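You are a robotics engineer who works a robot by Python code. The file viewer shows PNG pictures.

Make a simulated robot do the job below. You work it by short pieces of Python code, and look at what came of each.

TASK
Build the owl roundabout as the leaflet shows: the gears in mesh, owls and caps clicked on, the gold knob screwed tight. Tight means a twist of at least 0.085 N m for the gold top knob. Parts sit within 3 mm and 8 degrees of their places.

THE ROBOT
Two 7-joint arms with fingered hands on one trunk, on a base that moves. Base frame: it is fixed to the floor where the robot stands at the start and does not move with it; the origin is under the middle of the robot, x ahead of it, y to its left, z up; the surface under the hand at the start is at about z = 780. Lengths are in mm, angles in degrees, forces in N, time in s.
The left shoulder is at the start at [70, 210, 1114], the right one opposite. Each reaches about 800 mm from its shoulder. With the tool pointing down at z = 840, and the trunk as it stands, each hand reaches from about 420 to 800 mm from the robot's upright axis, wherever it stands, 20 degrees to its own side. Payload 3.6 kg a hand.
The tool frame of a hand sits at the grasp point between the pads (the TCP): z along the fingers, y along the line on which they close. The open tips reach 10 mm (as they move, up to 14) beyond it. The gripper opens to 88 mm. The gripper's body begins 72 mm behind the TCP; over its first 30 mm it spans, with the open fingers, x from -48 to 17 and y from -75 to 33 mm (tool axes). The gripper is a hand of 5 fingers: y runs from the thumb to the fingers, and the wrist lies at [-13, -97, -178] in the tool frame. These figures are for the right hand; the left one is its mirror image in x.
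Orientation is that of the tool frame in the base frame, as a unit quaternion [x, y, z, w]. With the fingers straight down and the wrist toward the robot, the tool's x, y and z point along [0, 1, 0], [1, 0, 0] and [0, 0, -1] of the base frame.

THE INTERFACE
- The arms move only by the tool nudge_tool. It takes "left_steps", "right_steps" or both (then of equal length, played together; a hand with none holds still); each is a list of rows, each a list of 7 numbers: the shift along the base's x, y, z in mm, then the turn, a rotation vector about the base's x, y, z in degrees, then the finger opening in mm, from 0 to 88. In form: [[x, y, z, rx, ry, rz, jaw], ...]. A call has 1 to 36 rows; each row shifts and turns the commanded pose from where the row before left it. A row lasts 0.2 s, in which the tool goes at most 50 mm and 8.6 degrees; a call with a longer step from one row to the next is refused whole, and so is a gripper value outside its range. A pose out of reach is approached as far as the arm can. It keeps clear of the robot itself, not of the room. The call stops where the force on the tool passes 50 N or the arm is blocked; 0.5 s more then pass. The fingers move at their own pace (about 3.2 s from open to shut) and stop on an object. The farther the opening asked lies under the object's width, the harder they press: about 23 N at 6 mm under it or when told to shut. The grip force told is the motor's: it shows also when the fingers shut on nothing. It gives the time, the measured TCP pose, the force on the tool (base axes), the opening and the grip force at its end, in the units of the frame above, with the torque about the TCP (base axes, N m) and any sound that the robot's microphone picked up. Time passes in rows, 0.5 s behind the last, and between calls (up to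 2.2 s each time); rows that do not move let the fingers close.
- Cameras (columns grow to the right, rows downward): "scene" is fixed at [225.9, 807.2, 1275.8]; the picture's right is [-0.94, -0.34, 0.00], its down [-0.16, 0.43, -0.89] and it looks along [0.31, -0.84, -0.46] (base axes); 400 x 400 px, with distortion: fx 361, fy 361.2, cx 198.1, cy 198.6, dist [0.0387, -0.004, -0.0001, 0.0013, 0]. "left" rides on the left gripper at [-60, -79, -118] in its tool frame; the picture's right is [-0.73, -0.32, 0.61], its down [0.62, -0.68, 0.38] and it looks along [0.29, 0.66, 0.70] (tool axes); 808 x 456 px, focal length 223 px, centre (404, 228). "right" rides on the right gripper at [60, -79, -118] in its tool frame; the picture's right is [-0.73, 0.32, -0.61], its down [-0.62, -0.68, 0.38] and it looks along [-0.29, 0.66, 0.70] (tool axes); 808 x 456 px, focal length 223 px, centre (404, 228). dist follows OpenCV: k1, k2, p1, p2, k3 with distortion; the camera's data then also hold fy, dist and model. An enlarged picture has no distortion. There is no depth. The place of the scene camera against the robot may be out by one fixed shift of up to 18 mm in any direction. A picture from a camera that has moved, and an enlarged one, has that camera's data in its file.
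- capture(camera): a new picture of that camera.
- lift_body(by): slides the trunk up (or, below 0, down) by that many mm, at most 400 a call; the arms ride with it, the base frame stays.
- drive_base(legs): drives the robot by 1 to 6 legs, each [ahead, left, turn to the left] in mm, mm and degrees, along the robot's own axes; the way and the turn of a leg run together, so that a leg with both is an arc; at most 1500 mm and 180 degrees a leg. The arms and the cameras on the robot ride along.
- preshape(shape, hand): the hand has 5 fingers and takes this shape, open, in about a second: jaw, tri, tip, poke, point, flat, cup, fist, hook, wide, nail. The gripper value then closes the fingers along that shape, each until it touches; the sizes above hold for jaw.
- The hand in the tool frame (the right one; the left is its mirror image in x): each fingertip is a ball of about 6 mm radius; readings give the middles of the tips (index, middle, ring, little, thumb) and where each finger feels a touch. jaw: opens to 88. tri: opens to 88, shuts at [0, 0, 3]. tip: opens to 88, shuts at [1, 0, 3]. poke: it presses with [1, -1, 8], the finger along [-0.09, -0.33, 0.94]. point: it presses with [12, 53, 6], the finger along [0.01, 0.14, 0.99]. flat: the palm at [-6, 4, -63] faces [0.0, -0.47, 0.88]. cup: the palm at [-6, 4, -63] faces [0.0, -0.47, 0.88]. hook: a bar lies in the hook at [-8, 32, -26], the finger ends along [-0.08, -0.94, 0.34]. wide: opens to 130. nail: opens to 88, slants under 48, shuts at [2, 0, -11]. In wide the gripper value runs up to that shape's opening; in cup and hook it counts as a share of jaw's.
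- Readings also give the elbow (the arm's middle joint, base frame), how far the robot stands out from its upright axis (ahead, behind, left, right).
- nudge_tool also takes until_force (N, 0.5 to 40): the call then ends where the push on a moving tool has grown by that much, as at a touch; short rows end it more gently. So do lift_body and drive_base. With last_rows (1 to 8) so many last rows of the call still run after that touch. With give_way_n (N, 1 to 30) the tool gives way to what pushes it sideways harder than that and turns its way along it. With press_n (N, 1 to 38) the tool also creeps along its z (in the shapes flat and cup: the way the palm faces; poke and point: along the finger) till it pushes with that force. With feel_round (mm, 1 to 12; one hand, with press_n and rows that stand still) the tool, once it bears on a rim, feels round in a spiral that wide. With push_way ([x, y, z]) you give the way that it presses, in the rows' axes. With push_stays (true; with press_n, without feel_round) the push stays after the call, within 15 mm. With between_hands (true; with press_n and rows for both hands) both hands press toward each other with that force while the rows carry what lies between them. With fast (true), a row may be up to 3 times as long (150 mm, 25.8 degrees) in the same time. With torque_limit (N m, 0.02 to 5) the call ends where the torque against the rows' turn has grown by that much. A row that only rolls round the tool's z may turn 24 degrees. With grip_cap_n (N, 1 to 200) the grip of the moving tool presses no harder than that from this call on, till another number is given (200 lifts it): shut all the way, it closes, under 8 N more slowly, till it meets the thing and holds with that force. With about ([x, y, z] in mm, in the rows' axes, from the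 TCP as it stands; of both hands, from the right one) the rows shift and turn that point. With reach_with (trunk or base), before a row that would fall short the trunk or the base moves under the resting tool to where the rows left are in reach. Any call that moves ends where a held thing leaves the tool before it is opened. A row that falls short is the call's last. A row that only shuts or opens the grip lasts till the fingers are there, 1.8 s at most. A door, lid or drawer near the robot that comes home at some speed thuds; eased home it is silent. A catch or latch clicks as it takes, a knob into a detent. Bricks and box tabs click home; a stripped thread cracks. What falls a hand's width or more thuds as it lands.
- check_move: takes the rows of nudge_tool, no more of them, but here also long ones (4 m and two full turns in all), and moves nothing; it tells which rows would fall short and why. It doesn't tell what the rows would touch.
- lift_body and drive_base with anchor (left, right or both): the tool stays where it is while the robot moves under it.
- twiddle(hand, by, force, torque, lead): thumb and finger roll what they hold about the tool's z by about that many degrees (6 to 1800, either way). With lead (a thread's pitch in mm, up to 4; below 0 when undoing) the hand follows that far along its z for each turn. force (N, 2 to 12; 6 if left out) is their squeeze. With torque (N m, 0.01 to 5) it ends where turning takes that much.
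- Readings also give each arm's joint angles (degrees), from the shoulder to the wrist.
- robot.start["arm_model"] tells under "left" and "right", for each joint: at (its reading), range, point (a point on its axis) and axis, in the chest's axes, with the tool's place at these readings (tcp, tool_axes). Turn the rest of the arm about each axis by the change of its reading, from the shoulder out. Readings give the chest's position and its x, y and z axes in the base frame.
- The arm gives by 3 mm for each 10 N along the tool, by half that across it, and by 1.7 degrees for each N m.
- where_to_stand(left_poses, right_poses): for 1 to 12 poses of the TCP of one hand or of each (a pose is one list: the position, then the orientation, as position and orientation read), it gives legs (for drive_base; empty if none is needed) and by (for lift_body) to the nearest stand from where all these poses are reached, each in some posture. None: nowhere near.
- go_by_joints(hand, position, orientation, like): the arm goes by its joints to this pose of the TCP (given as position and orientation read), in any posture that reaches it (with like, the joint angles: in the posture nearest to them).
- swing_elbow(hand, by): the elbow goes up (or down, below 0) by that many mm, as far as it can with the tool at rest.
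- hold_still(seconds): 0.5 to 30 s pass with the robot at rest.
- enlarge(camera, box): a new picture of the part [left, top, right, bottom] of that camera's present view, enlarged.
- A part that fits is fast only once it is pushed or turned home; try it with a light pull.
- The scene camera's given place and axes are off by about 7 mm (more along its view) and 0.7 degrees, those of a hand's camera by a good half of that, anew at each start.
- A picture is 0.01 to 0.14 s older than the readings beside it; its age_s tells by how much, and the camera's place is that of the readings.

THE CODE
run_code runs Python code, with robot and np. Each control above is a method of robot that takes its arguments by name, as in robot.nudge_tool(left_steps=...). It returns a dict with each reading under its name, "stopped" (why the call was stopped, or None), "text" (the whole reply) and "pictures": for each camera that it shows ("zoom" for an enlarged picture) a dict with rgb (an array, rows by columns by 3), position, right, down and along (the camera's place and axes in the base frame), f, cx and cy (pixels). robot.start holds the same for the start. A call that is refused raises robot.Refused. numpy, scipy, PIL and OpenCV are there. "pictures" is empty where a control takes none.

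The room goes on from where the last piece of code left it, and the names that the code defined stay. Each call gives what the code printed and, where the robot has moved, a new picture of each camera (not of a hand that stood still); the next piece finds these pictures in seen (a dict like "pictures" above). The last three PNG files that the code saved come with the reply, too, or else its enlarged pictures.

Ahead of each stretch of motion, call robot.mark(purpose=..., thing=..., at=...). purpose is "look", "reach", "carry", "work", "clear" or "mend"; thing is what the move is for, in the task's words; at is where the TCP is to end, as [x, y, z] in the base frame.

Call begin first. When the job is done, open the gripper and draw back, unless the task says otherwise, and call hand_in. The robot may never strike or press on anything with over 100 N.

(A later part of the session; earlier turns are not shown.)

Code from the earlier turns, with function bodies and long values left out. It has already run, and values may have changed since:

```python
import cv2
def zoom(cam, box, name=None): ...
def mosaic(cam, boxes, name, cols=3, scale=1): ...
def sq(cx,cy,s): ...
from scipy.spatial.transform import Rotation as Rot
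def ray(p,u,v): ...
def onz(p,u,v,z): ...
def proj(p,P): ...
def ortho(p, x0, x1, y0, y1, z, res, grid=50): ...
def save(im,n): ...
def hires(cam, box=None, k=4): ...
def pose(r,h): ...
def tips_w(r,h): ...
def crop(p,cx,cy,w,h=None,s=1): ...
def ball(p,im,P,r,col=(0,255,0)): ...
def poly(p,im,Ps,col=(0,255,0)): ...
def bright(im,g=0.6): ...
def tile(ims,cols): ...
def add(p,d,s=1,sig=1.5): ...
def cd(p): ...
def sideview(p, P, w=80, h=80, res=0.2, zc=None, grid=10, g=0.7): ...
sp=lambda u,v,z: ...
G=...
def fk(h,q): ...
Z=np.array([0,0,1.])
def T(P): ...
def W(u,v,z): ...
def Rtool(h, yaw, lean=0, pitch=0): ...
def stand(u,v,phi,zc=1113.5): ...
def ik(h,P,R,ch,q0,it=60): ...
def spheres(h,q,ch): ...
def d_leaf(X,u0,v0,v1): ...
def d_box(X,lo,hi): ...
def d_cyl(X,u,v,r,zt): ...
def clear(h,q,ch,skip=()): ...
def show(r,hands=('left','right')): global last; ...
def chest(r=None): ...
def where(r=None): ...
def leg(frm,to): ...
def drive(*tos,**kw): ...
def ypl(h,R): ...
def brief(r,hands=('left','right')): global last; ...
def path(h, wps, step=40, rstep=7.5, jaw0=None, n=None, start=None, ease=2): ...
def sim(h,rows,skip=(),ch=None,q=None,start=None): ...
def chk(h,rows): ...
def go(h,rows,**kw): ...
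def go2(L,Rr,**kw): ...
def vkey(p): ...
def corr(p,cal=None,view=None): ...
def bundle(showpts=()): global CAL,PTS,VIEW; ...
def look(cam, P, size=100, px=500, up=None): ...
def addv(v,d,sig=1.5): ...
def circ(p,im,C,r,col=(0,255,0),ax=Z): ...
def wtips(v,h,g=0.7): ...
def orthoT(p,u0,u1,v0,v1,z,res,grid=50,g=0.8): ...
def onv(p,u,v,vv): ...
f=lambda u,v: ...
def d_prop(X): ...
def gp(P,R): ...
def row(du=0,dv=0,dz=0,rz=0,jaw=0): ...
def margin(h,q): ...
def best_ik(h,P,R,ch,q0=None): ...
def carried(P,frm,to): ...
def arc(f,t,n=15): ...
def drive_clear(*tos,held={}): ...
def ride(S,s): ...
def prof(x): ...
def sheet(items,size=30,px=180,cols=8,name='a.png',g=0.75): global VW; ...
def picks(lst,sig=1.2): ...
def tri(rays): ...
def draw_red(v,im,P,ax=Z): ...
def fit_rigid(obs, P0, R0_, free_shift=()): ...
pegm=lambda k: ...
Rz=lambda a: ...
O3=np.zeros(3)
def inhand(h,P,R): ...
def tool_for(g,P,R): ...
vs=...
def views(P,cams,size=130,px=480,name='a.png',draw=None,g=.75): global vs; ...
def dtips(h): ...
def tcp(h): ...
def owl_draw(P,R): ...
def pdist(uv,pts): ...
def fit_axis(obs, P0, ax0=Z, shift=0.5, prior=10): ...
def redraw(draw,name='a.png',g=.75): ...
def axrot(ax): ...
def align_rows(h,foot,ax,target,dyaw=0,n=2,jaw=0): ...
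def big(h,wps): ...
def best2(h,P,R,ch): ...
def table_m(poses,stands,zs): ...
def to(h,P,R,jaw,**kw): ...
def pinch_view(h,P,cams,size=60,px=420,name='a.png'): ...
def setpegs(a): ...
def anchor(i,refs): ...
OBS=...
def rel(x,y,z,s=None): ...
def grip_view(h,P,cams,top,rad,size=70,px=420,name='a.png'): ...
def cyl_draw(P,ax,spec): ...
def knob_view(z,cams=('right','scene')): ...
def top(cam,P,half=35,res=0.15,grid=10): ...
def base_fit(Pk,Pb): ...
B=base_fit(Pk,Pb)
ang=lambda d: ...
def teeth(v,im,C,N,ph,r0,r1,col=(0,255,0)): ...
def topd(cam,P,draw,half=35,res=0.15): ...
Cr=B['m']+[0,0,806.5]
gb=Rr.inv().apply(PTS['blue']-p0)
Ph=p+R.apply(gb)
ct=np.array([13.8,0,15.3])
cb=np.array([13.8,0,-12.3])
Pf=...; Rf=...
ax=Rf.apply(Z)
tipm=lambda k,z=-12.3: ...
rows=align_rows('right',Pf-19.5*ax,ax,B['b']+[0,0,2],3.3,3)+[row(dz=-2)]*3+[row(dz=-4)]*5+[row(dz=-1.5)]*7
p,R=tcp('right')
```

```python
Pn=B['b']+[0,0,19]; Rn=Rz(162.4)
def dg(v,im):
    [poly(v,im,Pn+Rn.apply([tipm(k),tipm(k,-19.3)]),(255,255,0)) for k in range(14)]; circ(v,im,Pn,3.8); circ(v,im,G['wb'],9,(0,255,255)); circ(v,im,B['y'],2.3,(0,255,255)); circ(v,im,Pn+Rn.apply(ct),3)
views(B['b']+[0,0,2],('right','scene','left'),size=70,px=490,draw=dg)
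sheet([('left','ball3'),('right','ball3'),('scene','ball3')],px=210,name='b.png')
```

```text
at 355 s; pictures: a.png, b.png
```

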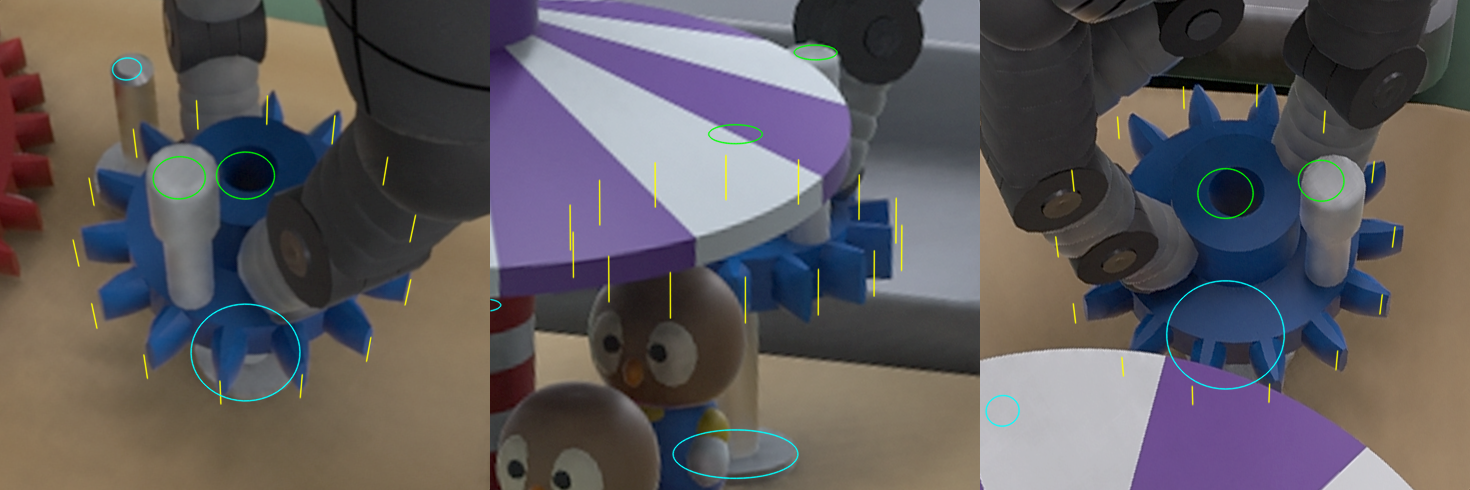

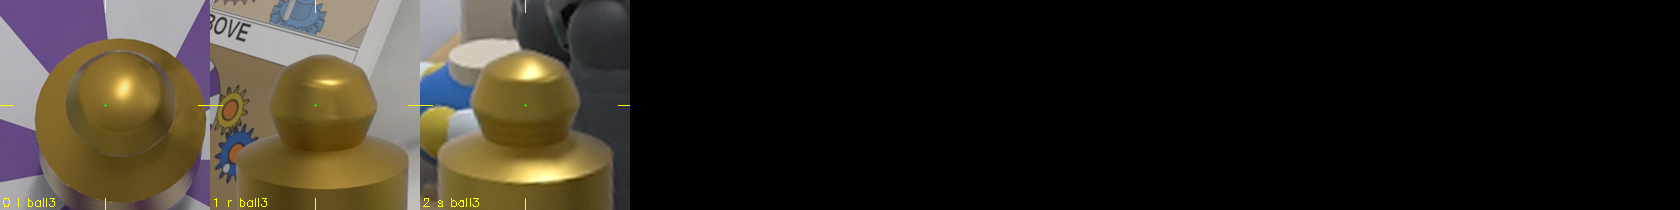

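```python
rows=[row(-0.8,-0.2,0)]+[row(dz=-1.5)]*2+[row(dz=-4)]*5+[row(dz=-1.5)]*7
r=go('right',rows,until_force=3)
p,R=tcp('right'); print('foot z',(p+R.apply(gb))[2]-19.5+1.5)
Pn=B['b']-[0,0,11]
views(B['b']-[0,0,15],('right','scene','left'),size=90,px=380,draw=dg)
```

```text
t 358.3 stand [-100.9, -179.5, 13.9] chest z 1201.1 STOPPED: stopped in row 14 (right hand): the force on the tool changed by as much as was asked; the commanded pose now lies on the row's line, as far along as the tool got
  right uvz [ 314.7 -258.7  817.8] yaw/lean/pitch [36.4 13.2 -0.1] F [ 1.4  1.  -0.7] M [ 0.02  0.02 -0.01] gap 13.8 grip 5.2
    q [66, 68, -110, 125, 22, -32, 73] tips [[0.2, 13.0, 3.1], [-7.0, -2.4, -47.5], [0.2, -12.6, 1.6]] (17, 'shaft', 22)
   > right_touch: [[0.3, 9.0, 2.3], -, -, -, [1.4, -8.7, 2.4]]
   > right joints allow a turn about the tool's z of: [110.0, -30.0]
   > stopped in row 14 (right hand): the force on the tool changed by as much as was asked; the commanded pose now lies on the row's line, as far along as the tool got
foot z 801.0317161059045
at 358 s; pictures: scene, right, a.png
```

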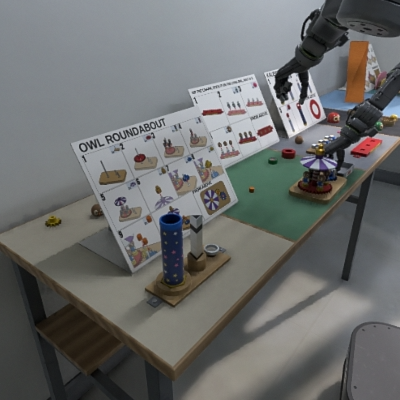

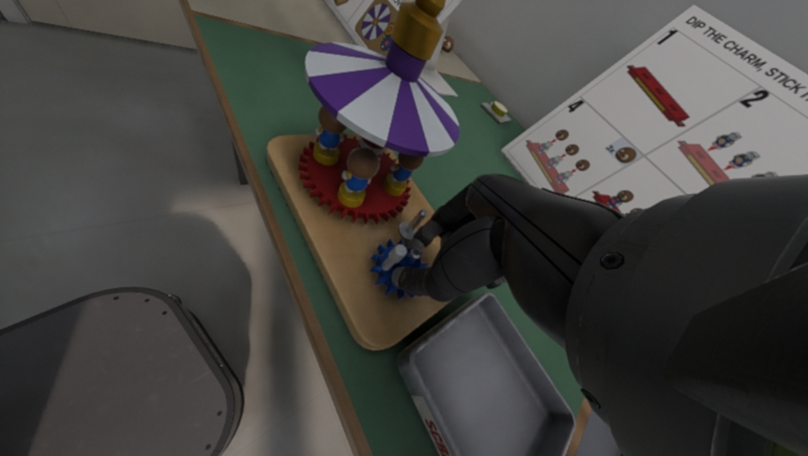

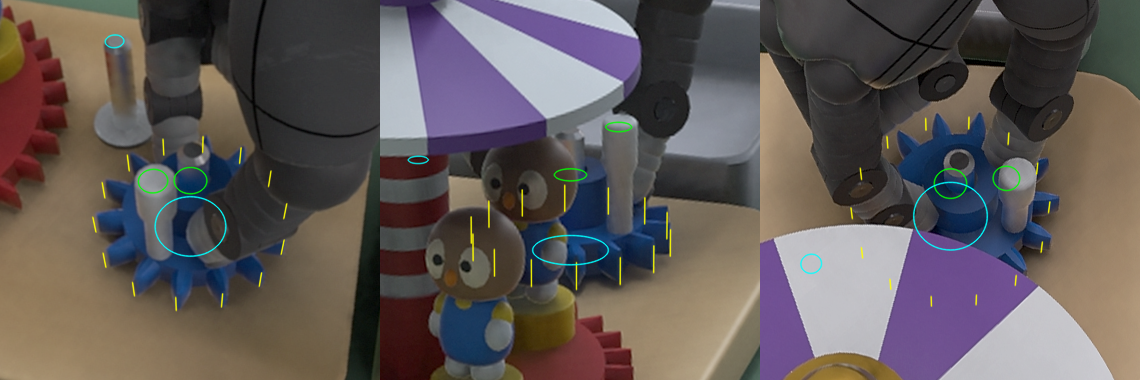

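```python
p0,Rr=tcp('right')
robot.mark(purpose='clear',thing='blue gear',at=(p0+W(6,-14,62)).tolist())
r=go('right',[row(jaw=24),row(0,-0.5,6,jaw=24),row(1,-2,14,jaw=24),row(2,-5,21,jaw=24),row(3,-7,21,jaw=24)])
Cb=B['b']-[0,0,23.5]
save(tile([topd('right',B['y']-[0,0,23.5],lambda v,im:(teeth(v,im,Cr,32,46,49,54),teeth(v,im,Cb,14,162.6,22,27),circ(v,im,B['y'],2.3)),62,0.25),bright(look('scene',Cb+[0,0,10],80,496)['rgb'])],2),'a.png')
PY=PTS['yellow']-[0,0,5.5]; out=[]
for zc in (1201,1140):
  for u in (250,310,370):
    for v in (860,910,960):
      for phi in (-35,-45,-55):
        for yaw in (-50,-70):
          ch=stand(u,v,phi,zc); q,e=ik('right',PY,Rtool('right',yaw,12),ch,[70,45,-105,60,60,-40,50])
          a=np.radians(phi); X=np.array([[u+x*np.cos(a)-y*np.sin(a),v+x*np.sin(a)+y*np.cos(a),100] for x in np.linspace(-200,150,8) for y in (-190,0,190)])
          cb=d_box(X,[305,505,0],[850,545,400]).min()-70
          if e<1 and q[3]>35 and cb>50: out.append((clear('right',q,ch,['table','wall']),round(cb),round(margin('right',q)),zc,u,v,phi,yaw,q.round(0).tolist()))
out.sort(key=lambda o:-min(o[0][0],45)-min(o[2],20)+o[4]/20)
for o in out[:12]: print(o)
```

```text
t 360.7 stand [-100.9, -179.5, 13.9] chest z 1201.1 
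  right uvz [ 320.8 -273.5  880.5] yaw/lean/pitch [36.4 13.3 -0.2] F [ 0.5  0.3 -0.2] M [0.02 0.02 0.02] gap 22.8 grip 0.1
    q [77, 76, -110, 132, 39, -34, 60] tips [[-0.2, 17.1, 4.2], [-7.0, -4.1, -40.5], [0.5, -17.8, 2.4]] (54, 'shaft', 22)
   > right joints allow a turn about the tool's z of: [110.0, -10.0]
((38, 'owlleaf', 14), 113, 20, 1140, 370, 960, -55, -70, [73.0, -3.0, -96.0, 43.0, 46.0, -52.0, 84.0])
((30, 'owlleaf', 14), 103, 33, 1201, 310, 960, -35, -70, [68.0, 14.0, -97.0, 43.0, 43.0, -48.0, 94.0])
((27, 'owlleaf', 14), 105, 31, 1201, 370, 960, -45, -70, [68.0, 11.0, -98.0, 51.0, 39.0, -50.0, 95.0])
((28, 'owlleaf', 14), 63, 17, 1201, 370, 910, -55, -70, [66.0, -6.0, -98.0, 43.0, 37.0, -51.0, 93.0])
((20, 'owlleaf', 13), 57, 24, 1140, 310, 910, -45, -70, [73.0, 1.0, -96.0, 47.0, 43.0, -57.0, 93.0])
((20, 'owlleaf', 13), 103, 25, 1140, 310, 960, -35, -70, [74.0, 20.0, -97.0, 56.0, 45.0, -56.0, 95.0])
((18, 'owlleaf', 13), 105, 24, 1140, 370, 960, -45, -70, [74.0, 16.0, -97.0, 62.0, 42.0, -57.0, 95.0])
((17, 'owlleaf', 13), 63, 22, 1140, 370, 910, -55, -70, [72.0, -1.0, -96.0, 56.0, 40.0, -59.0, 94.0])
((9, 'owlleaf', 13), 53, 25, 1201, 310, 910, -35, -70, [68.0, 15.0, -97.0, 54.0, 37.0, -56.0, 103.0])
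((11, 'owlleaf', 13), 103, 27, 1201, 370, 960, -35, -70, [68.0, 28.0, -98.0, 67.0, 35.0, -54.0, 104.0])
((10, 'owlleaf', 15), 113, 24, 1140, 370, 960, -55, -50, [73.0, 1.0, -96.0, 43.0, 60.0, -40.0, 56.0])
((6, 'owlleaf', 13), 55, 24, 1201, 370, 910, -45, -70, [67.0, 12.0, -98.0, 61.0, 33.0, -57.0, 103.0])
at 361 s; pictures: scene, right, a.png
```

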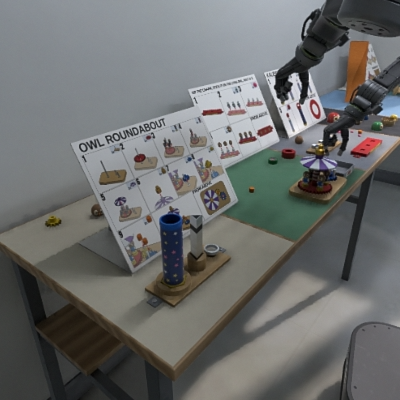

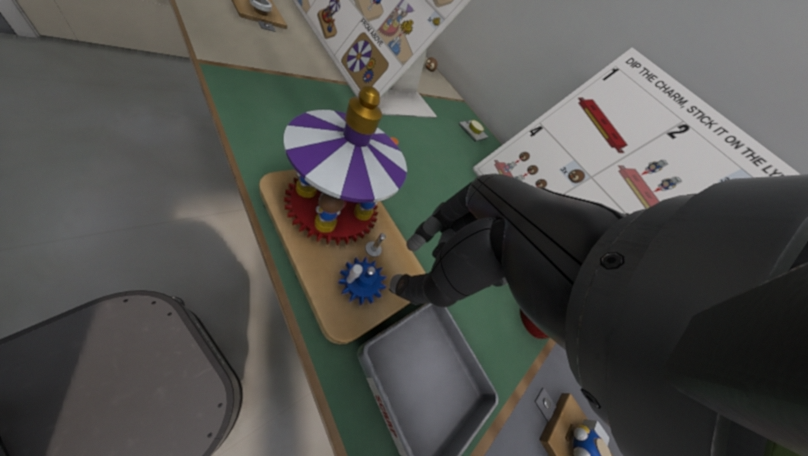

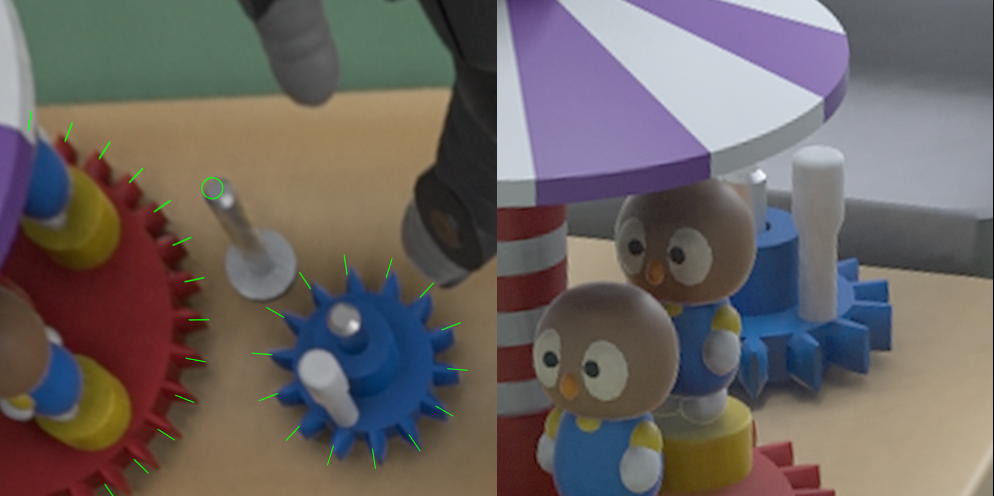

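```python
hd=where()[2]
L=path('left',[(rel(440,150,1110),Rtool('left',hd+18,15),38)],n=14)
Rw=path('right',[(W(345,-275,985),Rtool('right',25,13),30),(rel(580,-80,1000),Rtool('right',hd-25,10),30)],step=24,rstep=6)
L+=[row(jaw=38)]*(len(Rw)-len(L))
qL=sim('left',L); qR=sim('right',Rw); print(len(L),len(Rw)); c=robot.check_move(left_steps=L,right_steps=Rw); print(c['text'][:100])
print('left elbow',fk('left',qL)[2][3])
for s in ((330,960,-40),(350,970,-42),(370,980,-45),(340,990,-35)):
    ch=stand(*s,1201); p,Rm,_,_=fk('right',qR); st0=(ch[0]+ch[1].apply(p),ch[1]*Rot.from_matrix(Rm))
    print(s,'left',clear('left',qL,ch),'right',clear('right',qR,ch),T(st0[0]))
    for yaw,lean in ((-70,8),(-78,10)):
        RY=Rtool('right',yaw,lean); rows=path('right',[(PY+[0,0,70],RY,30),(PY+[0,0,3],RY,30)],step=25,start=st0); sim('right',rows,ch=ch,q=qR,start=st0,skip=['table'])
```

```text
sim 19 rows; min clear (203, 'shaft', 24) row 0 max err 0 q end [124.0, 56.0, -110.0, 136.0, 70.0, -75.0, 107.0]
sim 19 rows; min clear (61, 'shaft', 22) row 0 max err 0 q end [91.0, 31.0, -97.0, 101.0, 52.0, -80.0, 104.0]
19 19
every row is in reach
left fingertips at the last pose, as now bent (base frame): [[324.0, -21.0, 11
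left elbow [233.88 451.19 101.56]
(330, 960, -40) left (11, 'wall', 6) right (65, 'owlleaf', 22) [ 723.19  525.41 1001.26]
sim 13 rows; min clear (28, 'owlleaf', 14) row 9 max err 0 q end [70.0, 6.0, -102.0, 38.0, 47.0, -49.0, 90.0]
sim 13 rows; min clear (22, 'wall', 23) row 8 max err 0 q end [70.0, 5.0, -101.0, 37.0, 46.0, -53.0, 98.0]
(350, 970, -42) left (-16, 'wall', 6) right (67, 'owlleaf', 22) [ 727.78  521.95 1001.26]
sim 12 rows; min clear (28, 'owlleaf', 14) row 8 max err 0 q end [70.0, 8.0, -102.0, 42.0, 47.0, -49.0, 90.0]
sim 12 rows; min clear (22, 'wall', 23) row 7 max err 0 q end [70.0, 6.0, -102.0, 41.0, 45.0, -53.0, 99.0]
(370, 980, -45) left (-44, 'wall', 6) right (58, 'owlleaf', 22) [ 723.81  512.8  1001.26]
sim 12 rows; min clear (30, 'wall', 23) row 7 max err 0 q end [70.0, 7.0, -102.0, 43.0, 46.0, -49.0, 89.0]
sim 12 rows; min clear (22, 'wall', 23) row 7 max err 0 q end [70.0, 6.0, -102.0, 42.0, 45.0, -52.0, 97.0]
(340, 990, -35) left (12, 'wall', 22) right (69, 'wall', 22) [ 769.57  591.33 1001.26]
sim 15 rows; min clear (28, 'owlleaf', 14) row 11 max err 0 q end [71.0, 18.0, -102.0, 47.0, 47.0, -49.0, 92.0]
sim 15 rows; min clear (22, 'wall', 23) row 9 max err 0 q end [70.0, 17.0, -101.0, 46.0, 45.0, -53.0, 101.0]
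at 361 s; pictures: scene
```

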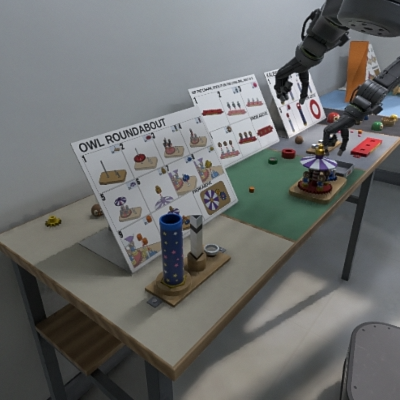

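```python
SY=(325,985,-32)
L=path('left',[(rel(420,110,1070),Rtool('left',hd-5,12),38)],n=12)
Rw=path('right',[(W(335,-280,975),Rtool('right',25,13),30),(rel(570,-140,995),Rtool('right',hd-28,10),30)],step=24,rstep=6)
L+=[row(jaw=38)]*(len(Rw)-len(L))
qL=sim('left',L); qR=sim('right',Rw); c=robot.check_move(left_steps=L,right_steps=Rw); print(c['text'][:30])
ch=stand(*SY,1201); p,Rm,_,_=fk('right',qR); st0=(ch[0]+ch[1].apply(p),ch[1]*Rot.from_matrix(Rm)); cL=clear('left',qL,ch); print(cL,clear('right',qR,ch))
RY=Rtool('right',-70,8); rows=path('right',[(PY+[0,0,70],RY,30),(PY+[0,0,3],RY,30)],step=25,start=st0); sim('right',rows,ch=ch,q=qR,start=st0,skip=['table'])
if 'every row' in c['text'] and cL[0]>35:
    robot.mark(purpose='reach',thing='yellow gear',at=(PY+[0,0,3]).tolist())
    r=go2(L,Rw)
    m=drive_clear((-100,800,0),SY)
```

```text
sim 17 rows; min clear (202, 'shaft', 24) row 0 max err 0 q end [118.0, 54.0, -111.0, 138.0, 66.0, -63.0, 91.0]
sim 17 rows; min clear (61, 'shaft', 22) row 0 max err 0 q end [91.0, 40.0, -97.0, 106.0, 50.0, -79.0, 104.0]
every row is in reach
left fin
(37, 'wall', 6) (97, 'owlleaf', 22)
sim 14 rows; min clear (26, 'owlleaf', 14) row 10 max err 0 q end [71.0, 20.0, -101.0, 47.0, 47.0, -50.0, 93.0]
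t 364.6 stand [-100.9, -179.5, 13.9] chest z 1201.8 
  left uvz [ 279.    30.2 1069.8] yaw/lean/pitch [ 9.  12.   0.1] F [-0.   0.4 -1. ] M [-0.04 -0.    0.02] gap 37.9 grip 0.0
    q [118, 56, -110, 139, 66, -64, 90] tips [[-6.4, 24.4, 3.2], [7.1, 25.3, 3.3], [-0.4, -26.6, 2.1]] (255, 'shaft', 22)
  right uvz [ 487.1 -177.6  994.6] yaw/lean/pitch [-14.1   9.9   0.1] F [-0.6 -0.2  0.2] M [0.   0.03 0.01] gap 31.3 grip 0.1
    q [102, 38, -111, 107, 55, -72, 110] tips [[-0.1, 20.1, 3.0], [-7.0, -4.1, -40.5], [-0.5, -20.4, 2.6]] (135, 'shaft', 24)
   > left joints allow a turn about the tool's z of: [150.0, -130.0]
   > right joints allow a turn about the tool's z of: [80.0, -60.0]
drive clear left (130, 'tube', 'tips') tcp ends [ 318.  913. 1072.]
drive clear right (59, 'tube', 'tips') tcp ends [469. 662. 997.]
drive clear left (38, 'wall', 6) tcp ends [ 740.  860. 1072.]
drive clear right (95, 'owlleaf', 22) tcp ends [735. 567. 997.]
at 365 s; pictures: scene, right, left
```

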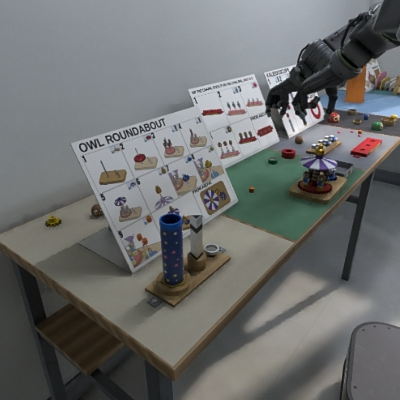

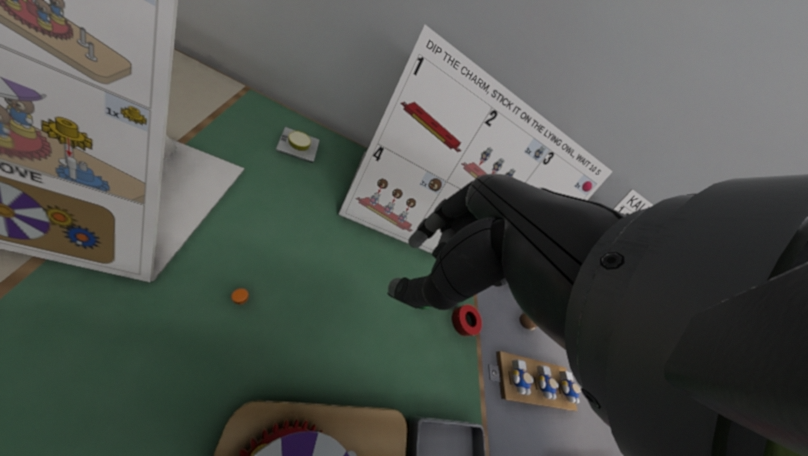

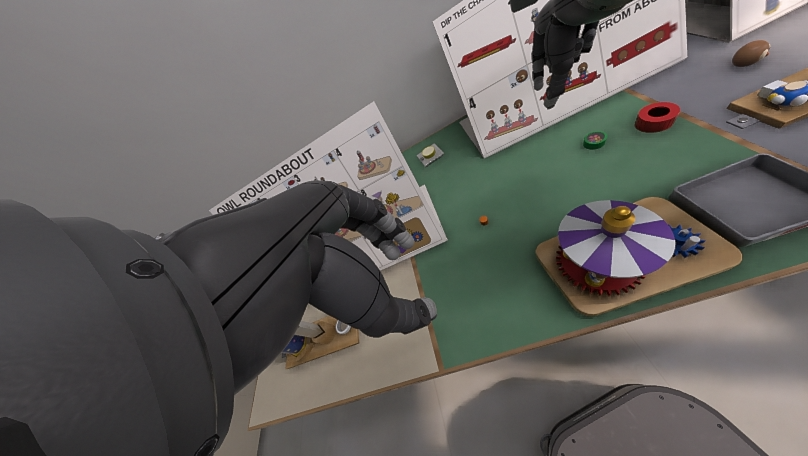

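```python
r=drive((-110,780,0)); assert not r['stopped']
m=drive_clear((315,985,-32)); assert m>30
r=drive((315,985,-32))
Cy=PTS['yellow']-[0,0,12.3]
save(tile([top('right',Cy,30),bright(look('right',PTS['yellow'],30,400)['rgb'])],2),'a.png'); print(T(Cy))
```

```text
legs [[107.3, 955.9, -13.9]]
t 369.9 stand [-124.6, 773.5, 1.3] chest z 1200.8 
  left uvz [ 293.9  900.5 1070.8] yaw/lean/pitch [-3.5 12.  -0. ] F [-0.5  0.5 -0.4] M [-0.01 -0.01  0.04] gap 37.9 grip 0.1
    q [118, 56, -110, 139, 66, -64, 90] tips [[-6.4, 24.4, 3.2], [7.1, 25.3, 3.3], [-0.4, -26.6, 2.1]] (472, 'table', 22)
  right uvz [448.6 652.8 992.9] yaw/lean/pitch [-26.5   9.8   0.1] F [0.  0.2 0.5] M [-0.03 -0.01 -0.03] gap 31.3 grip 0.1
    q [102, 38, -111, 107, 56, -72, 110] tips [[-0.1, 20.1, 3.0], [-7.0, -4.1, -40.5], [-0.5, -20.4, 2.6]] (192, 'tube', 22)
drive clear left (48, 'wall', 6) tcp ends [ 731.  860. 1072.]
drive clear right (88, 'owlleaf', 22) tcp ends [724. 566. 996.]
legs [[373.2, 324.9, -33.3]]
t 373.5 stand [308.7, 993.5, -31.8] chest z 1201.4 
  left uvz [ 728.6  867.8 1070.8] yaw/lean/pitch [-36.8  12.1   0.1] F [-0.1  0.3  0.3] M [-0.01  0.01  0.  ] gap 37.9 grip 0.0
    q [118, 56, -110, 139, 66, -64, 90] tips [[-6.4, 24.4, 3.2], [7.1, 25.3, 3.3], [-0.4, -26.6, 2.1]] (52, 'wall', 6)
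  right uvz [723.9 574.4 994.7] yaw/lean/pitch [-59.6   9.7   0.2] F [ 0.2 -0.7 -0.8] M [-0.02 -0.02  0.02] gap 31.3 grip 0.0
    q [102, 38, -111, 107, 56, -72, 110] tips [[-0.1, 20.1, 3.0], [-7.0, -4.1, -40.5], [-0.5, -20.4, 2.6]] (97, 'owlleaf', 22)
[794.83 434.32 787.85]
at 374 s; pictures: scene, right, left, a.png
```

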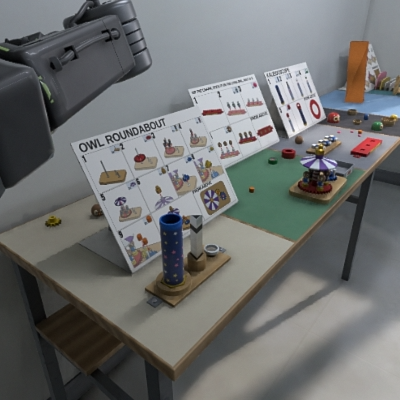

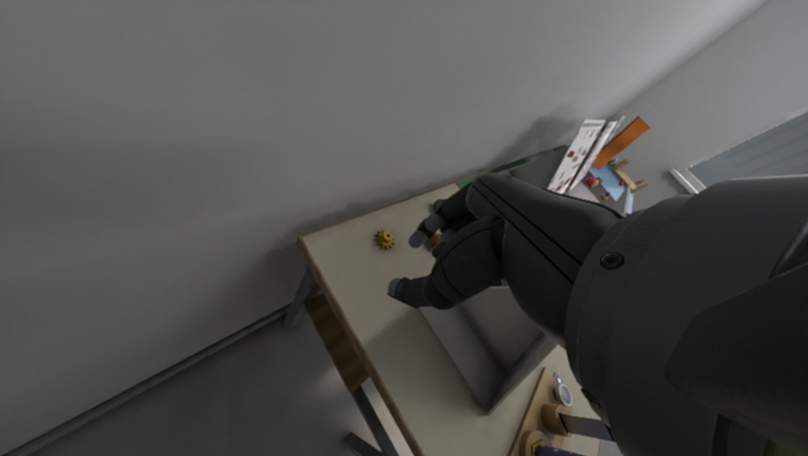

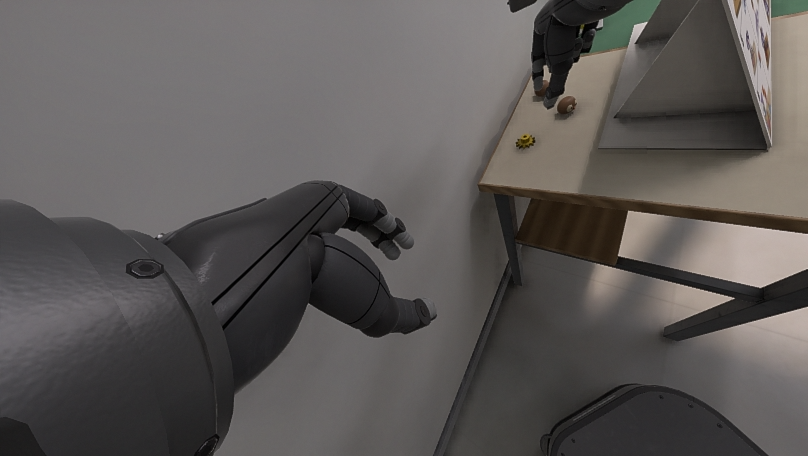

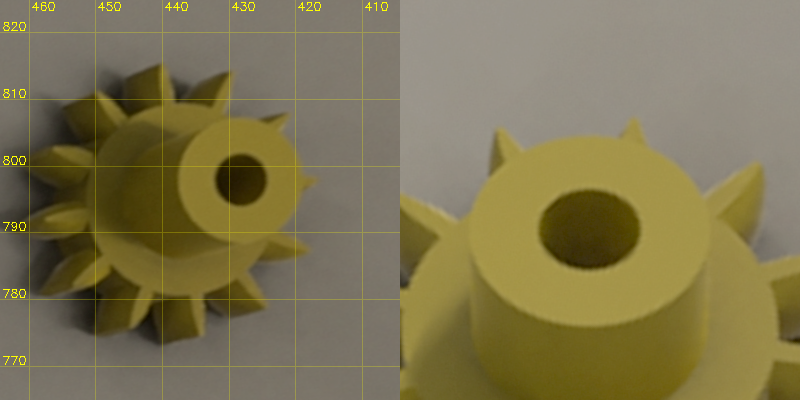

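```python
PTS['yellow'],e=tri([ray(corr(o[1]),o[2],o[3]) for o in OBS if o[0]=='yellow']+[ray(look('right',PTS['yellow'],30,400),190,229)]*2); print(T(PTS['yellow']),np.round(e,1))
PY=PTS['yellow']-[0,0,5.5]; RY=Rtool('right',-70,7); Pt=PY-RY.apply([0,-0.5,3])
rows=path('right',[(Pt+[0,0,85],RY,30),(Pt+[0,0,35],RY,30)],step=22,start=tcp('right'))
sim('right',rows+[row(dz=-17.5)]*2,skip=['table']); c=chk('right',rows+[row(dz=-17.5)]*2); assert 'every row' in c['text']
r=go('right',rows)
sim('right',[row(dz=-17.5)]*2,skip=['table'])
grip_view('right',PY,('right','scene','left'),PTS['yellow'],9,size=100,px=400)
```

```text
[795.02 434.88 799.29] [0.6 1.3 0.2 1.3 1.3 1.3]
sim 18 rows; min clear (28, 'wall', 23) row 11 max err 0 q end [74.0, 15.0, -113.0, 37.0, 60.0, -44.0, 90.0]
check: every row is in reach
right fingertips at the last pose, as now bent (base frame): [[891.0, 145.0, 794.0], [878.0, 169.0, 836.0], [863.0, 171.0, 841.0], [853.0, 172.0, 845.0], [890.0, 187.0, 795.0]]
t 378.0 stand [308.7, 993.5, -31.8] chest z 1202.3 
  right uvz [795.4 430.9 832.4] yaw/lean/pitch [-70.    7.   -0.1] F [ 0.7 -0.9 -1. ] M [-0.    0.01 -0.01] gap 31.3 grip 0.0
    q [80, 19, -115, 47, 59, -48, 93] tips [[-0.1, 20.1, 3.0], [-7.0, -4.1, -40.5], [-0.5, -20.4, 2.6]] (29, 'wall', 23)
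   > right joints allow a turn about the tool's z of: [20.0, -40.0]
sim 2 rows; min clear (27, 'wall', 23) row 0 max err 0 q end [74.0, 14.0, -114.0, 35.0, 61.0, -44.0, 89.0]
target in tool [-3.76 -3.69 38.1 ]
at 378 s; pictures: scene, right, a.png
```

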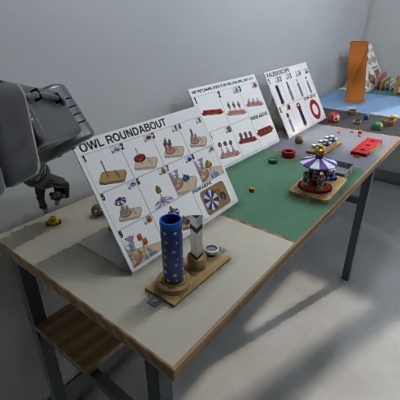

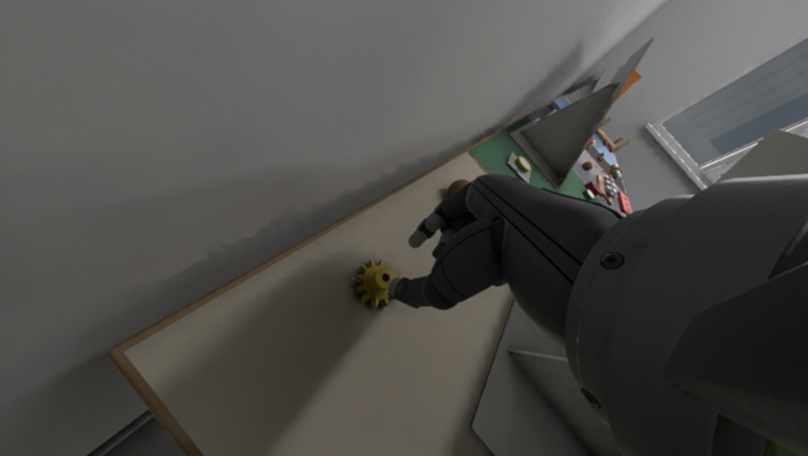

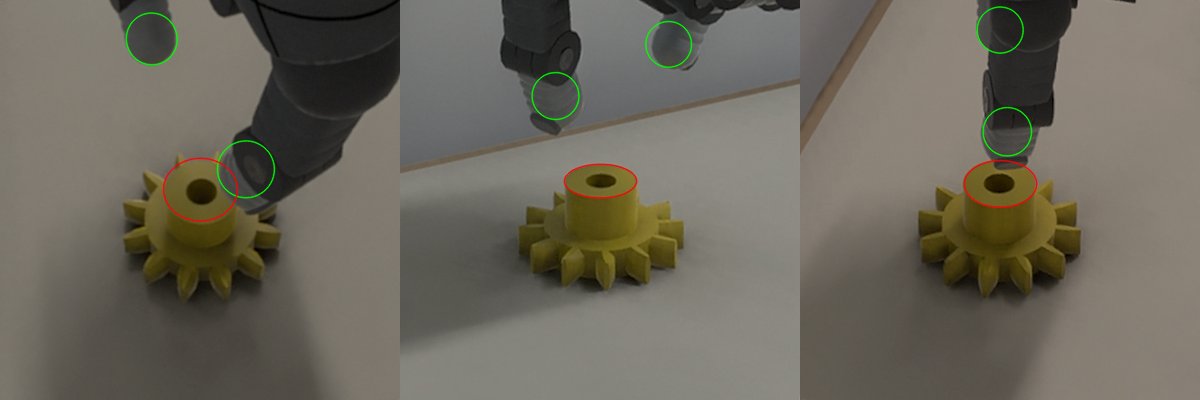

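```python
RY=Rtool('right',-86,17); Pt=PY-RY.apply([0,-0.5,3])
rows=path('right',[(Pt+[0,0,17],RY,30),(Pt,RY,30)],step=9,rstep=5,start=tcp('right'))
q=sim('right',rows,skip=['table']); c=chk('right',rows); assert 'every row' in c['text'] and clear('right',q,chest(),['table'])[0]>20
r=go('right',rows)
grip_view('right',PY,('right','scene','left'),PTS['yellow'],9)
```

```text
sim 6 rows; min clear (26, 'wall', 23) row 1 max err 0 q end [74.0, 16.0, -114.0, 42.0, 52.0, -48.0, 117.0]
check: every row is in reach
right fingertips at the last pose, as now bent (base frame): [[886.0, 149.0, 793.0], [873.0, 177.0, 833.0], [858.0, 183.0, 835.0], [848.0, 187.0, 837.0], [895.0, 190.0, 794.0]]
t 379.6 stand [308.7, 993.5, -31.8] chest z 1202.3 
  right uvz [793.1 437.  796.3] yaw/lean/pitch [-85.8  17.1   0.1] F [-0.8  0.1  0.5] M [ 0.01 -0.01 -0.04] gap 31.3 grip 0.0
    q [74, 17, -113, 45, 50, -49, 118] tips [[-0.1, 20.1, 3.0], [-7.0, -4.1, -40.5], [-0.5, -20.4, 2.6]] (29, 'wall', 23)
   > right joints allow a turn about the tool's z of: [20.0, -90.0]
target in tool [0.18 2.38 2.59]
at 380 s; pictures: scene, right, a.png
```

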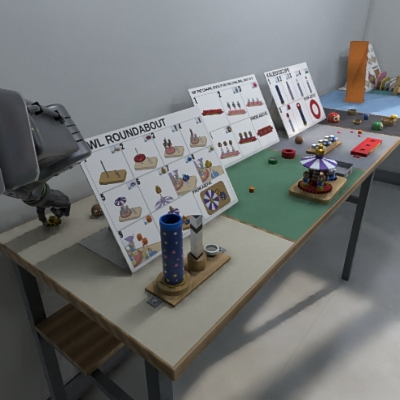

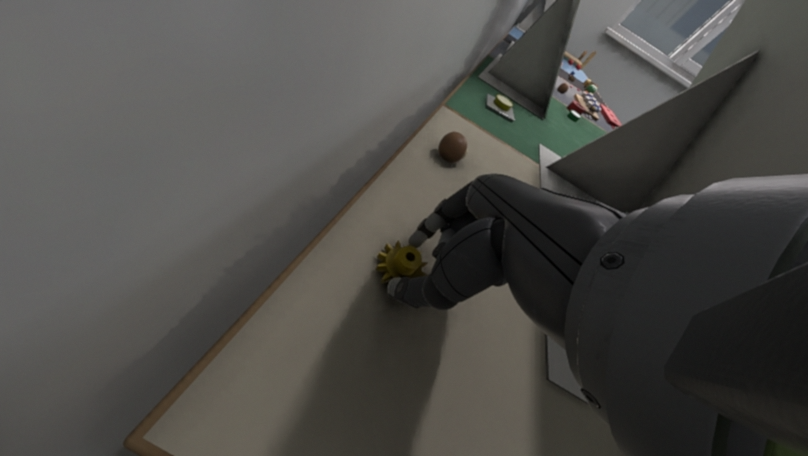

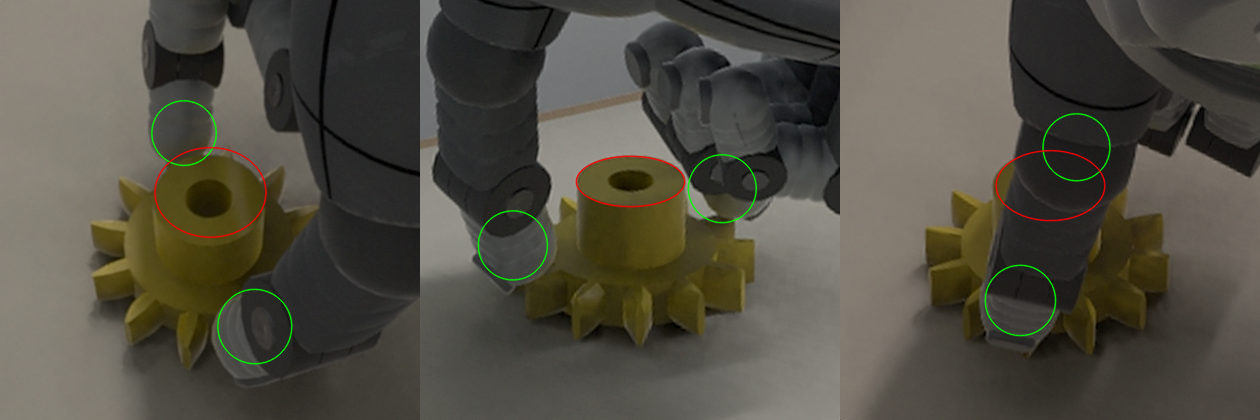

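```python
r=go('right',[row(0.2,-1.7,0.7,jaw=30),row(jaw=30),row(),row()],grip_cap_n=5)
tp=r['right_fingertips']; assert 22<tp[0][1]-tp[4][1]<32
robot.mark(purpose='carry',thing='yellow gear',at=(B['y']-[0,0,14]).tolist())
p0,Rr=tcp('right'); hd=where()[2]
rows=path('right',[(p0+W(-3,22,50),Rtool('right',-84,17),0),(W(735,570,930),Rtool('right',-58,17),0),(rel(485,-150,1000),Rtool('right',hd+4,17),0)],step=26,rstep=6,start=(p0,Rr))
sim('right',rows,skip=['table']); c=chk('right',rows); assert 'every row' in c['text']
r=go('right',rows); assert not r['stopped']
m=drive_clear((-130,780,0),(-135,-130,3),held={'right':(22,17)}); assert m>25
r=drive((-130,780,0)); assert not r['stopped']
m=drive_clear((-135,-130,3),held={'right':(22,17)}); assert m>25
r=drive((-135,-130,3))
p,R=tcp('right'); gy=np.array([1.7,0,-2.2]); Ph=p+R.apply(gy); yy=ypl('right',R)[0]+4.5
tipy=lambda k,z=-12.3:np.array([21*np.cos(k*np.pi/6),21*np.sin(k*np.pi/6),z])
def dy(P,R):
    def f(v,im):
        for k in range(12):
            poly(v,im,P+R.apply([tipy(k),tipy(k,-19.3)]),(255,0,0)); uv=proj(v,P+R.apply(tipy(k)*[1.2,1.2,1])); cv2.putText(im,str(k),(int(uv[0])-4,int(uv[1])+4),0,0.35,(0,255,255),1)
        circ(v,im,P,3.8,ax=R.apply(Z))
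    return f
views(Ph-[0,0,10],('right','scene','left'),size=65,px=455,draw=dy(Ph,Rz(yy)))
```

```text
t 381.7 stand [308.7, 993.5, -31.8] chest z 1202.3 
  right uvz [794.1 435.5 797.8] yaw/lean/pitch [-85.8  17.1   0.1] F [0.2 0.8 0.1] M [ 0.06  0.01 -0.01] gap 20.3 grip 4.1
    q [74, 17, -113, 44, 50, -49, 118] tips [[1.1, 16.1, 3.6], [-7.2, -2.3, -45.2], [-0.2, -14.8, 2.9]] (28, 'wall', 23)
   > left_mean force: [-0.08, -0.08, 0.07]
   > right_mean force: [0.01, 0.01, 0.41]
   > right_touch: [[1.4, 13.3, 5.1], -, -, -, [-3.0, -17.6, 10.0]]
   > right joints allow a turn about the tool's z of: [20.0, -90.0]
sim 15 rows; min clear (27, 'wall', 23) row 0 max err 0 q end [109.0, 60.0, -120.0, 126.0, 56.0, -46.0, 84.0]
check: every row is in reach
right fingertips at the last pose, as now bent (base frame): [[810.0, 370.0, 997.0], [782.0, 369.0, 1041.0], [769.0, 361.0, 1042.0], [761.0, 354.0, 1044.0], [789.0, 392.0, 997.0]]
t 385.3 stand [308.7, 993.5, -31.8] chest z 1200.9 
  right uvz [ 639.9  608.1 1000. ] yaw/lean/pitch [-28.1  16.8  -0.2] F [-0.1  0.1  0.3] M [ 0.03  0.02 -0.02] gap 19.7 grip 5.2
    q [112, 59, -122, 127, 55, -46, 85] tips [[0.9, 16.6, 3.6], [-7.1, -2.5, -47.7], [-0.7, -14.6, 2.4]] (92, 'owlleaf', 22)
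   > right_touch: [[0.7, 14.2, 5.4], -, -, -, [-2.5, -16.1, 8.4]]
   > right joints allow a turn about the tool's z of: [130.0, -20.0]
drive clear left (97, 'wall', 6) tcp ends [ 289.  894. 1071.]
drive clear right (97, 'owlleaf', 22) tcp ends [ 350.  628. 1002.]
drive clear left (124, 'tube', 'tips') tcp ends [ 277.    5. 1071.]
drive clear right (42, 'tube', 'held') tcp ends [ 352. -257. 1002.]
legs [[-368.1, -329.7, 31.8]]
t 388.6 stand [-126.6, 792.9, 0.3] chest z 1200.6 
  left uvz [ 294.3  902.5 1069.7] yaw/lean/pitch [-4.5 12.  -0.2] F [-0.2  0.3  0.4] M [-0.01  0.02  0.03] gap 37.9 grip 0.1
    q [118, 56, -110, 139, 66, -64, 90] tips [[-6.4, 24.4, 3.2], [7.1, 25.3, 3.3], [-0.4, -26.6, 2.1]] (473, 'table', 22)
  right uvz [ 359.2  636.8 1000.8] yaw/lean/pitch [ 4.  17.  -0.1] F [ 0.4 -0.4 -0.1] M [-0.03 -0.01 -0.02] gap 19.7 grip 5.0
    q [112, 60, -122, 127, 55, -46, 85] tips [[0.9, 16.6, 3.6], [-7.1, -2.5, -47.7], [-0.7, -14.6, 2.4]] (168, 'tube', 22)
   > right_touch: [[1.4, 14.1, 5.2], -, -, -, [-2.6, -16.6, 8.9]]
drive clear left (124, 'tube', 'tips') tcp ends [ 278.    6. 1072.]
drive clear right (43, 'tube', 'held') tcp ends [ 353. -257. 1003.]
legs [[-35.0, -922.4, 2.7]]
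t 394.1 stand [-138.0, -141.1, 2.6] chest z 1201.5 
  left uvz [ 281.1  -12.4 1070.4] yaw/lean/pitch [-2.6 11.9 -0. ] F [ 0.3 -0.1 -1.4] M [-0.03  0.01  0.03] gap 37.9 grip 0.1
    q [118, 56, -110, 139, 66, -64, 90] tips [[-6.4, 24.4, 3.2], [7.1, 25.3, 3.3], [-0.4, -26.6, 2.1]] (221, 'shaft', 22)
  right uvz [ 353.6 -275.9  999.5] yaw/lean/pitch [ 6.1 16.9 -0.2] F [-0.3  0.5  0.1] M [-0.04 -0.02 -0.04] gap 19.7 grip 5.3
    q [112, 59, -122, 127, 56, -46, 85] tips [[0.9, 16.6, 3.6], [-7.1, -2.5, -47.7], [-0.7, -14.6, 2.4]] (144, 'shaft', 24)
   > right_touch: [[1.1, 14.2, 5.2], -, -, -, [-2.8, -16.0, 9.6]]
at 394 s; pictures: scene, right, left, a.png
```

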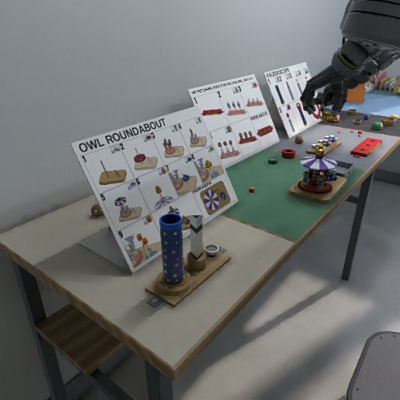

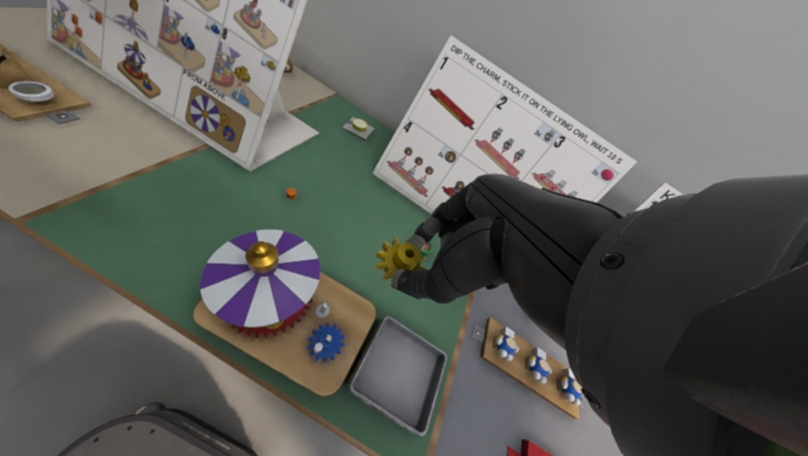

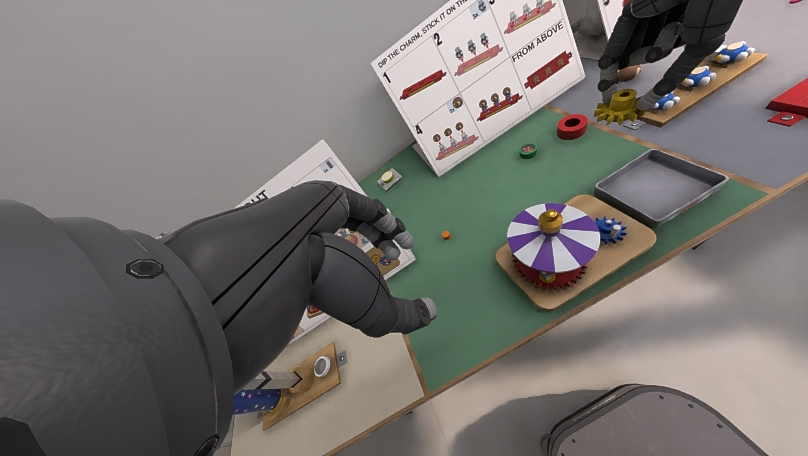

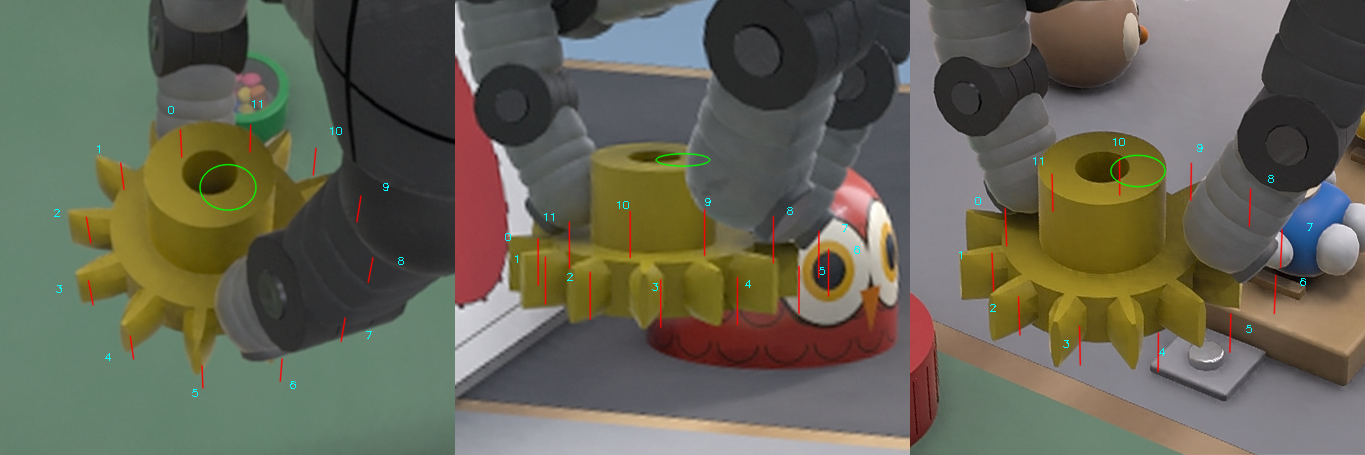

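```python
tt=lambda k:tipy(k,-11.7); tb=lambda k:tipy(k,-19.6)
ob=[(vs[0],O3,(210,172),1)]+[(vs[0],tt(k),uv,2) for k,uv in {1:(96,150),2:(68,213),3:(76,277),4:(122,328),5:(197,350)}.items()]
ob+=[(vs[1],O3,(202,156),1)]+[(vs[1],tt(k),uv,2) for k,uv in {0:(55,240),1:(66,252),2:(113,262),3:(186,268),4:(265,266),5:(321,259)}.items()]+[(vs[1],tb(k),uv,2) for k,uv in {1:(67,308),2:(114,320),3:(188,325),4:(267,323),5:(323,314)}.items()]
ob+=[(vs[2],O3,(192,167),1)]+[(vs[2],tt(k),uv,2) for k,uv in {0:(56,209),1:(50,255),2:(80,292),3:(145,318),4:(224,320),5:(295,300)}.items()]+[(vs[2],tb(k),uv,2) for k,uv in {1:(52,302),2:(83,341),3:(147,367),4:(224,368),5:(293,349)}.items()]
Pf,Rf=fit_rigid(ob,Ph,Rz(yy),vs[1:]); ax=Rf.apply(Z); print(T(Pf),'tilt',np.degrees(T(ax)[:2]),'yaw',ang(Rf.apply([1,0,0])))
def camf(v): c=v['src']; return c['position'],Rot.from_matrix(np.stack([c['right'],c['down'],c['along']],1))
co,cR=camf(vs[0]); gcam=(cR.inv().apply(Pf-co),cR.inv()*Rf)
p,R=tcp('right'); gY=(R.inv().apply(Pf-p),R.inv()*Rf); print(gY[0])
Pt,Rt=tool_for(gY,B['y']+[0,0,25.5],Rz(11.7)); print(T(Pt),ypl('right',Rt))
rows=path('right',[(Pt+W(10,-38,60),Rt,0),(Pt+W(8,-30,14),Rt,0),(Pt,Rt,0)],step=18,start=(p,R),ease=3)
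sim('right',rows+[row(dz=-18)]*2); c=chk('right',rows+[row(dz=-18)]*2)
X=T(Pf+np.cumsum(np.array(rows)[:,:3],0)); print(np.c_[X,np.hypot(X[:,0]-324.4,X[:,1]+166)-73.5].round(0))
```

```text
fit rms 1.15 [ -5.4   -3.76 -10.75  -3.73]
[ 355.53 -272.89 1002.6 ] tilt [ 0.52 -1.27] yaw 15.268550109789274
[ 3.15  2.9  -1.63]
[ 340.25 -232.76  853.35] [ 2.54 15.57 -0.53]
sim 14 rows; min clear (15, 'shaft', 24) row 12 max err 0 q end [79.0, 44.0, -121.0, 114.0, 16.0, -48.0, 114.0]
check: every row is in reach
right fingertips at the last pose, as now bent (base frame): [[269.0, -328.0, 815.0], [245.0, -344.0, 861.0], [239.0, -358.0, 862.0], [234.0, -368.0, 865.0], [239.0, -321.0, 815.0]]
[[ 355. -273.  998.   38.]
 [ 355. -273.  989.   38.]
 [ 355. -272.  975.   37.]
 [ 354. -271.  956.   36.]
 [ 354. -270.  937.   34.]
 [ 353. -268.  919.   33.]
 [ 352. -266.  899.   31.]
 [ 352. -263.  879.   27.]
 [ 350. -257.  866.   21.]
 [ 347. -246.  860.    9.]
 [ 344. -235.  857.   -1.]
 [ 343. -230.  856.   -7.]]
at 394 s; pictures: scene
```

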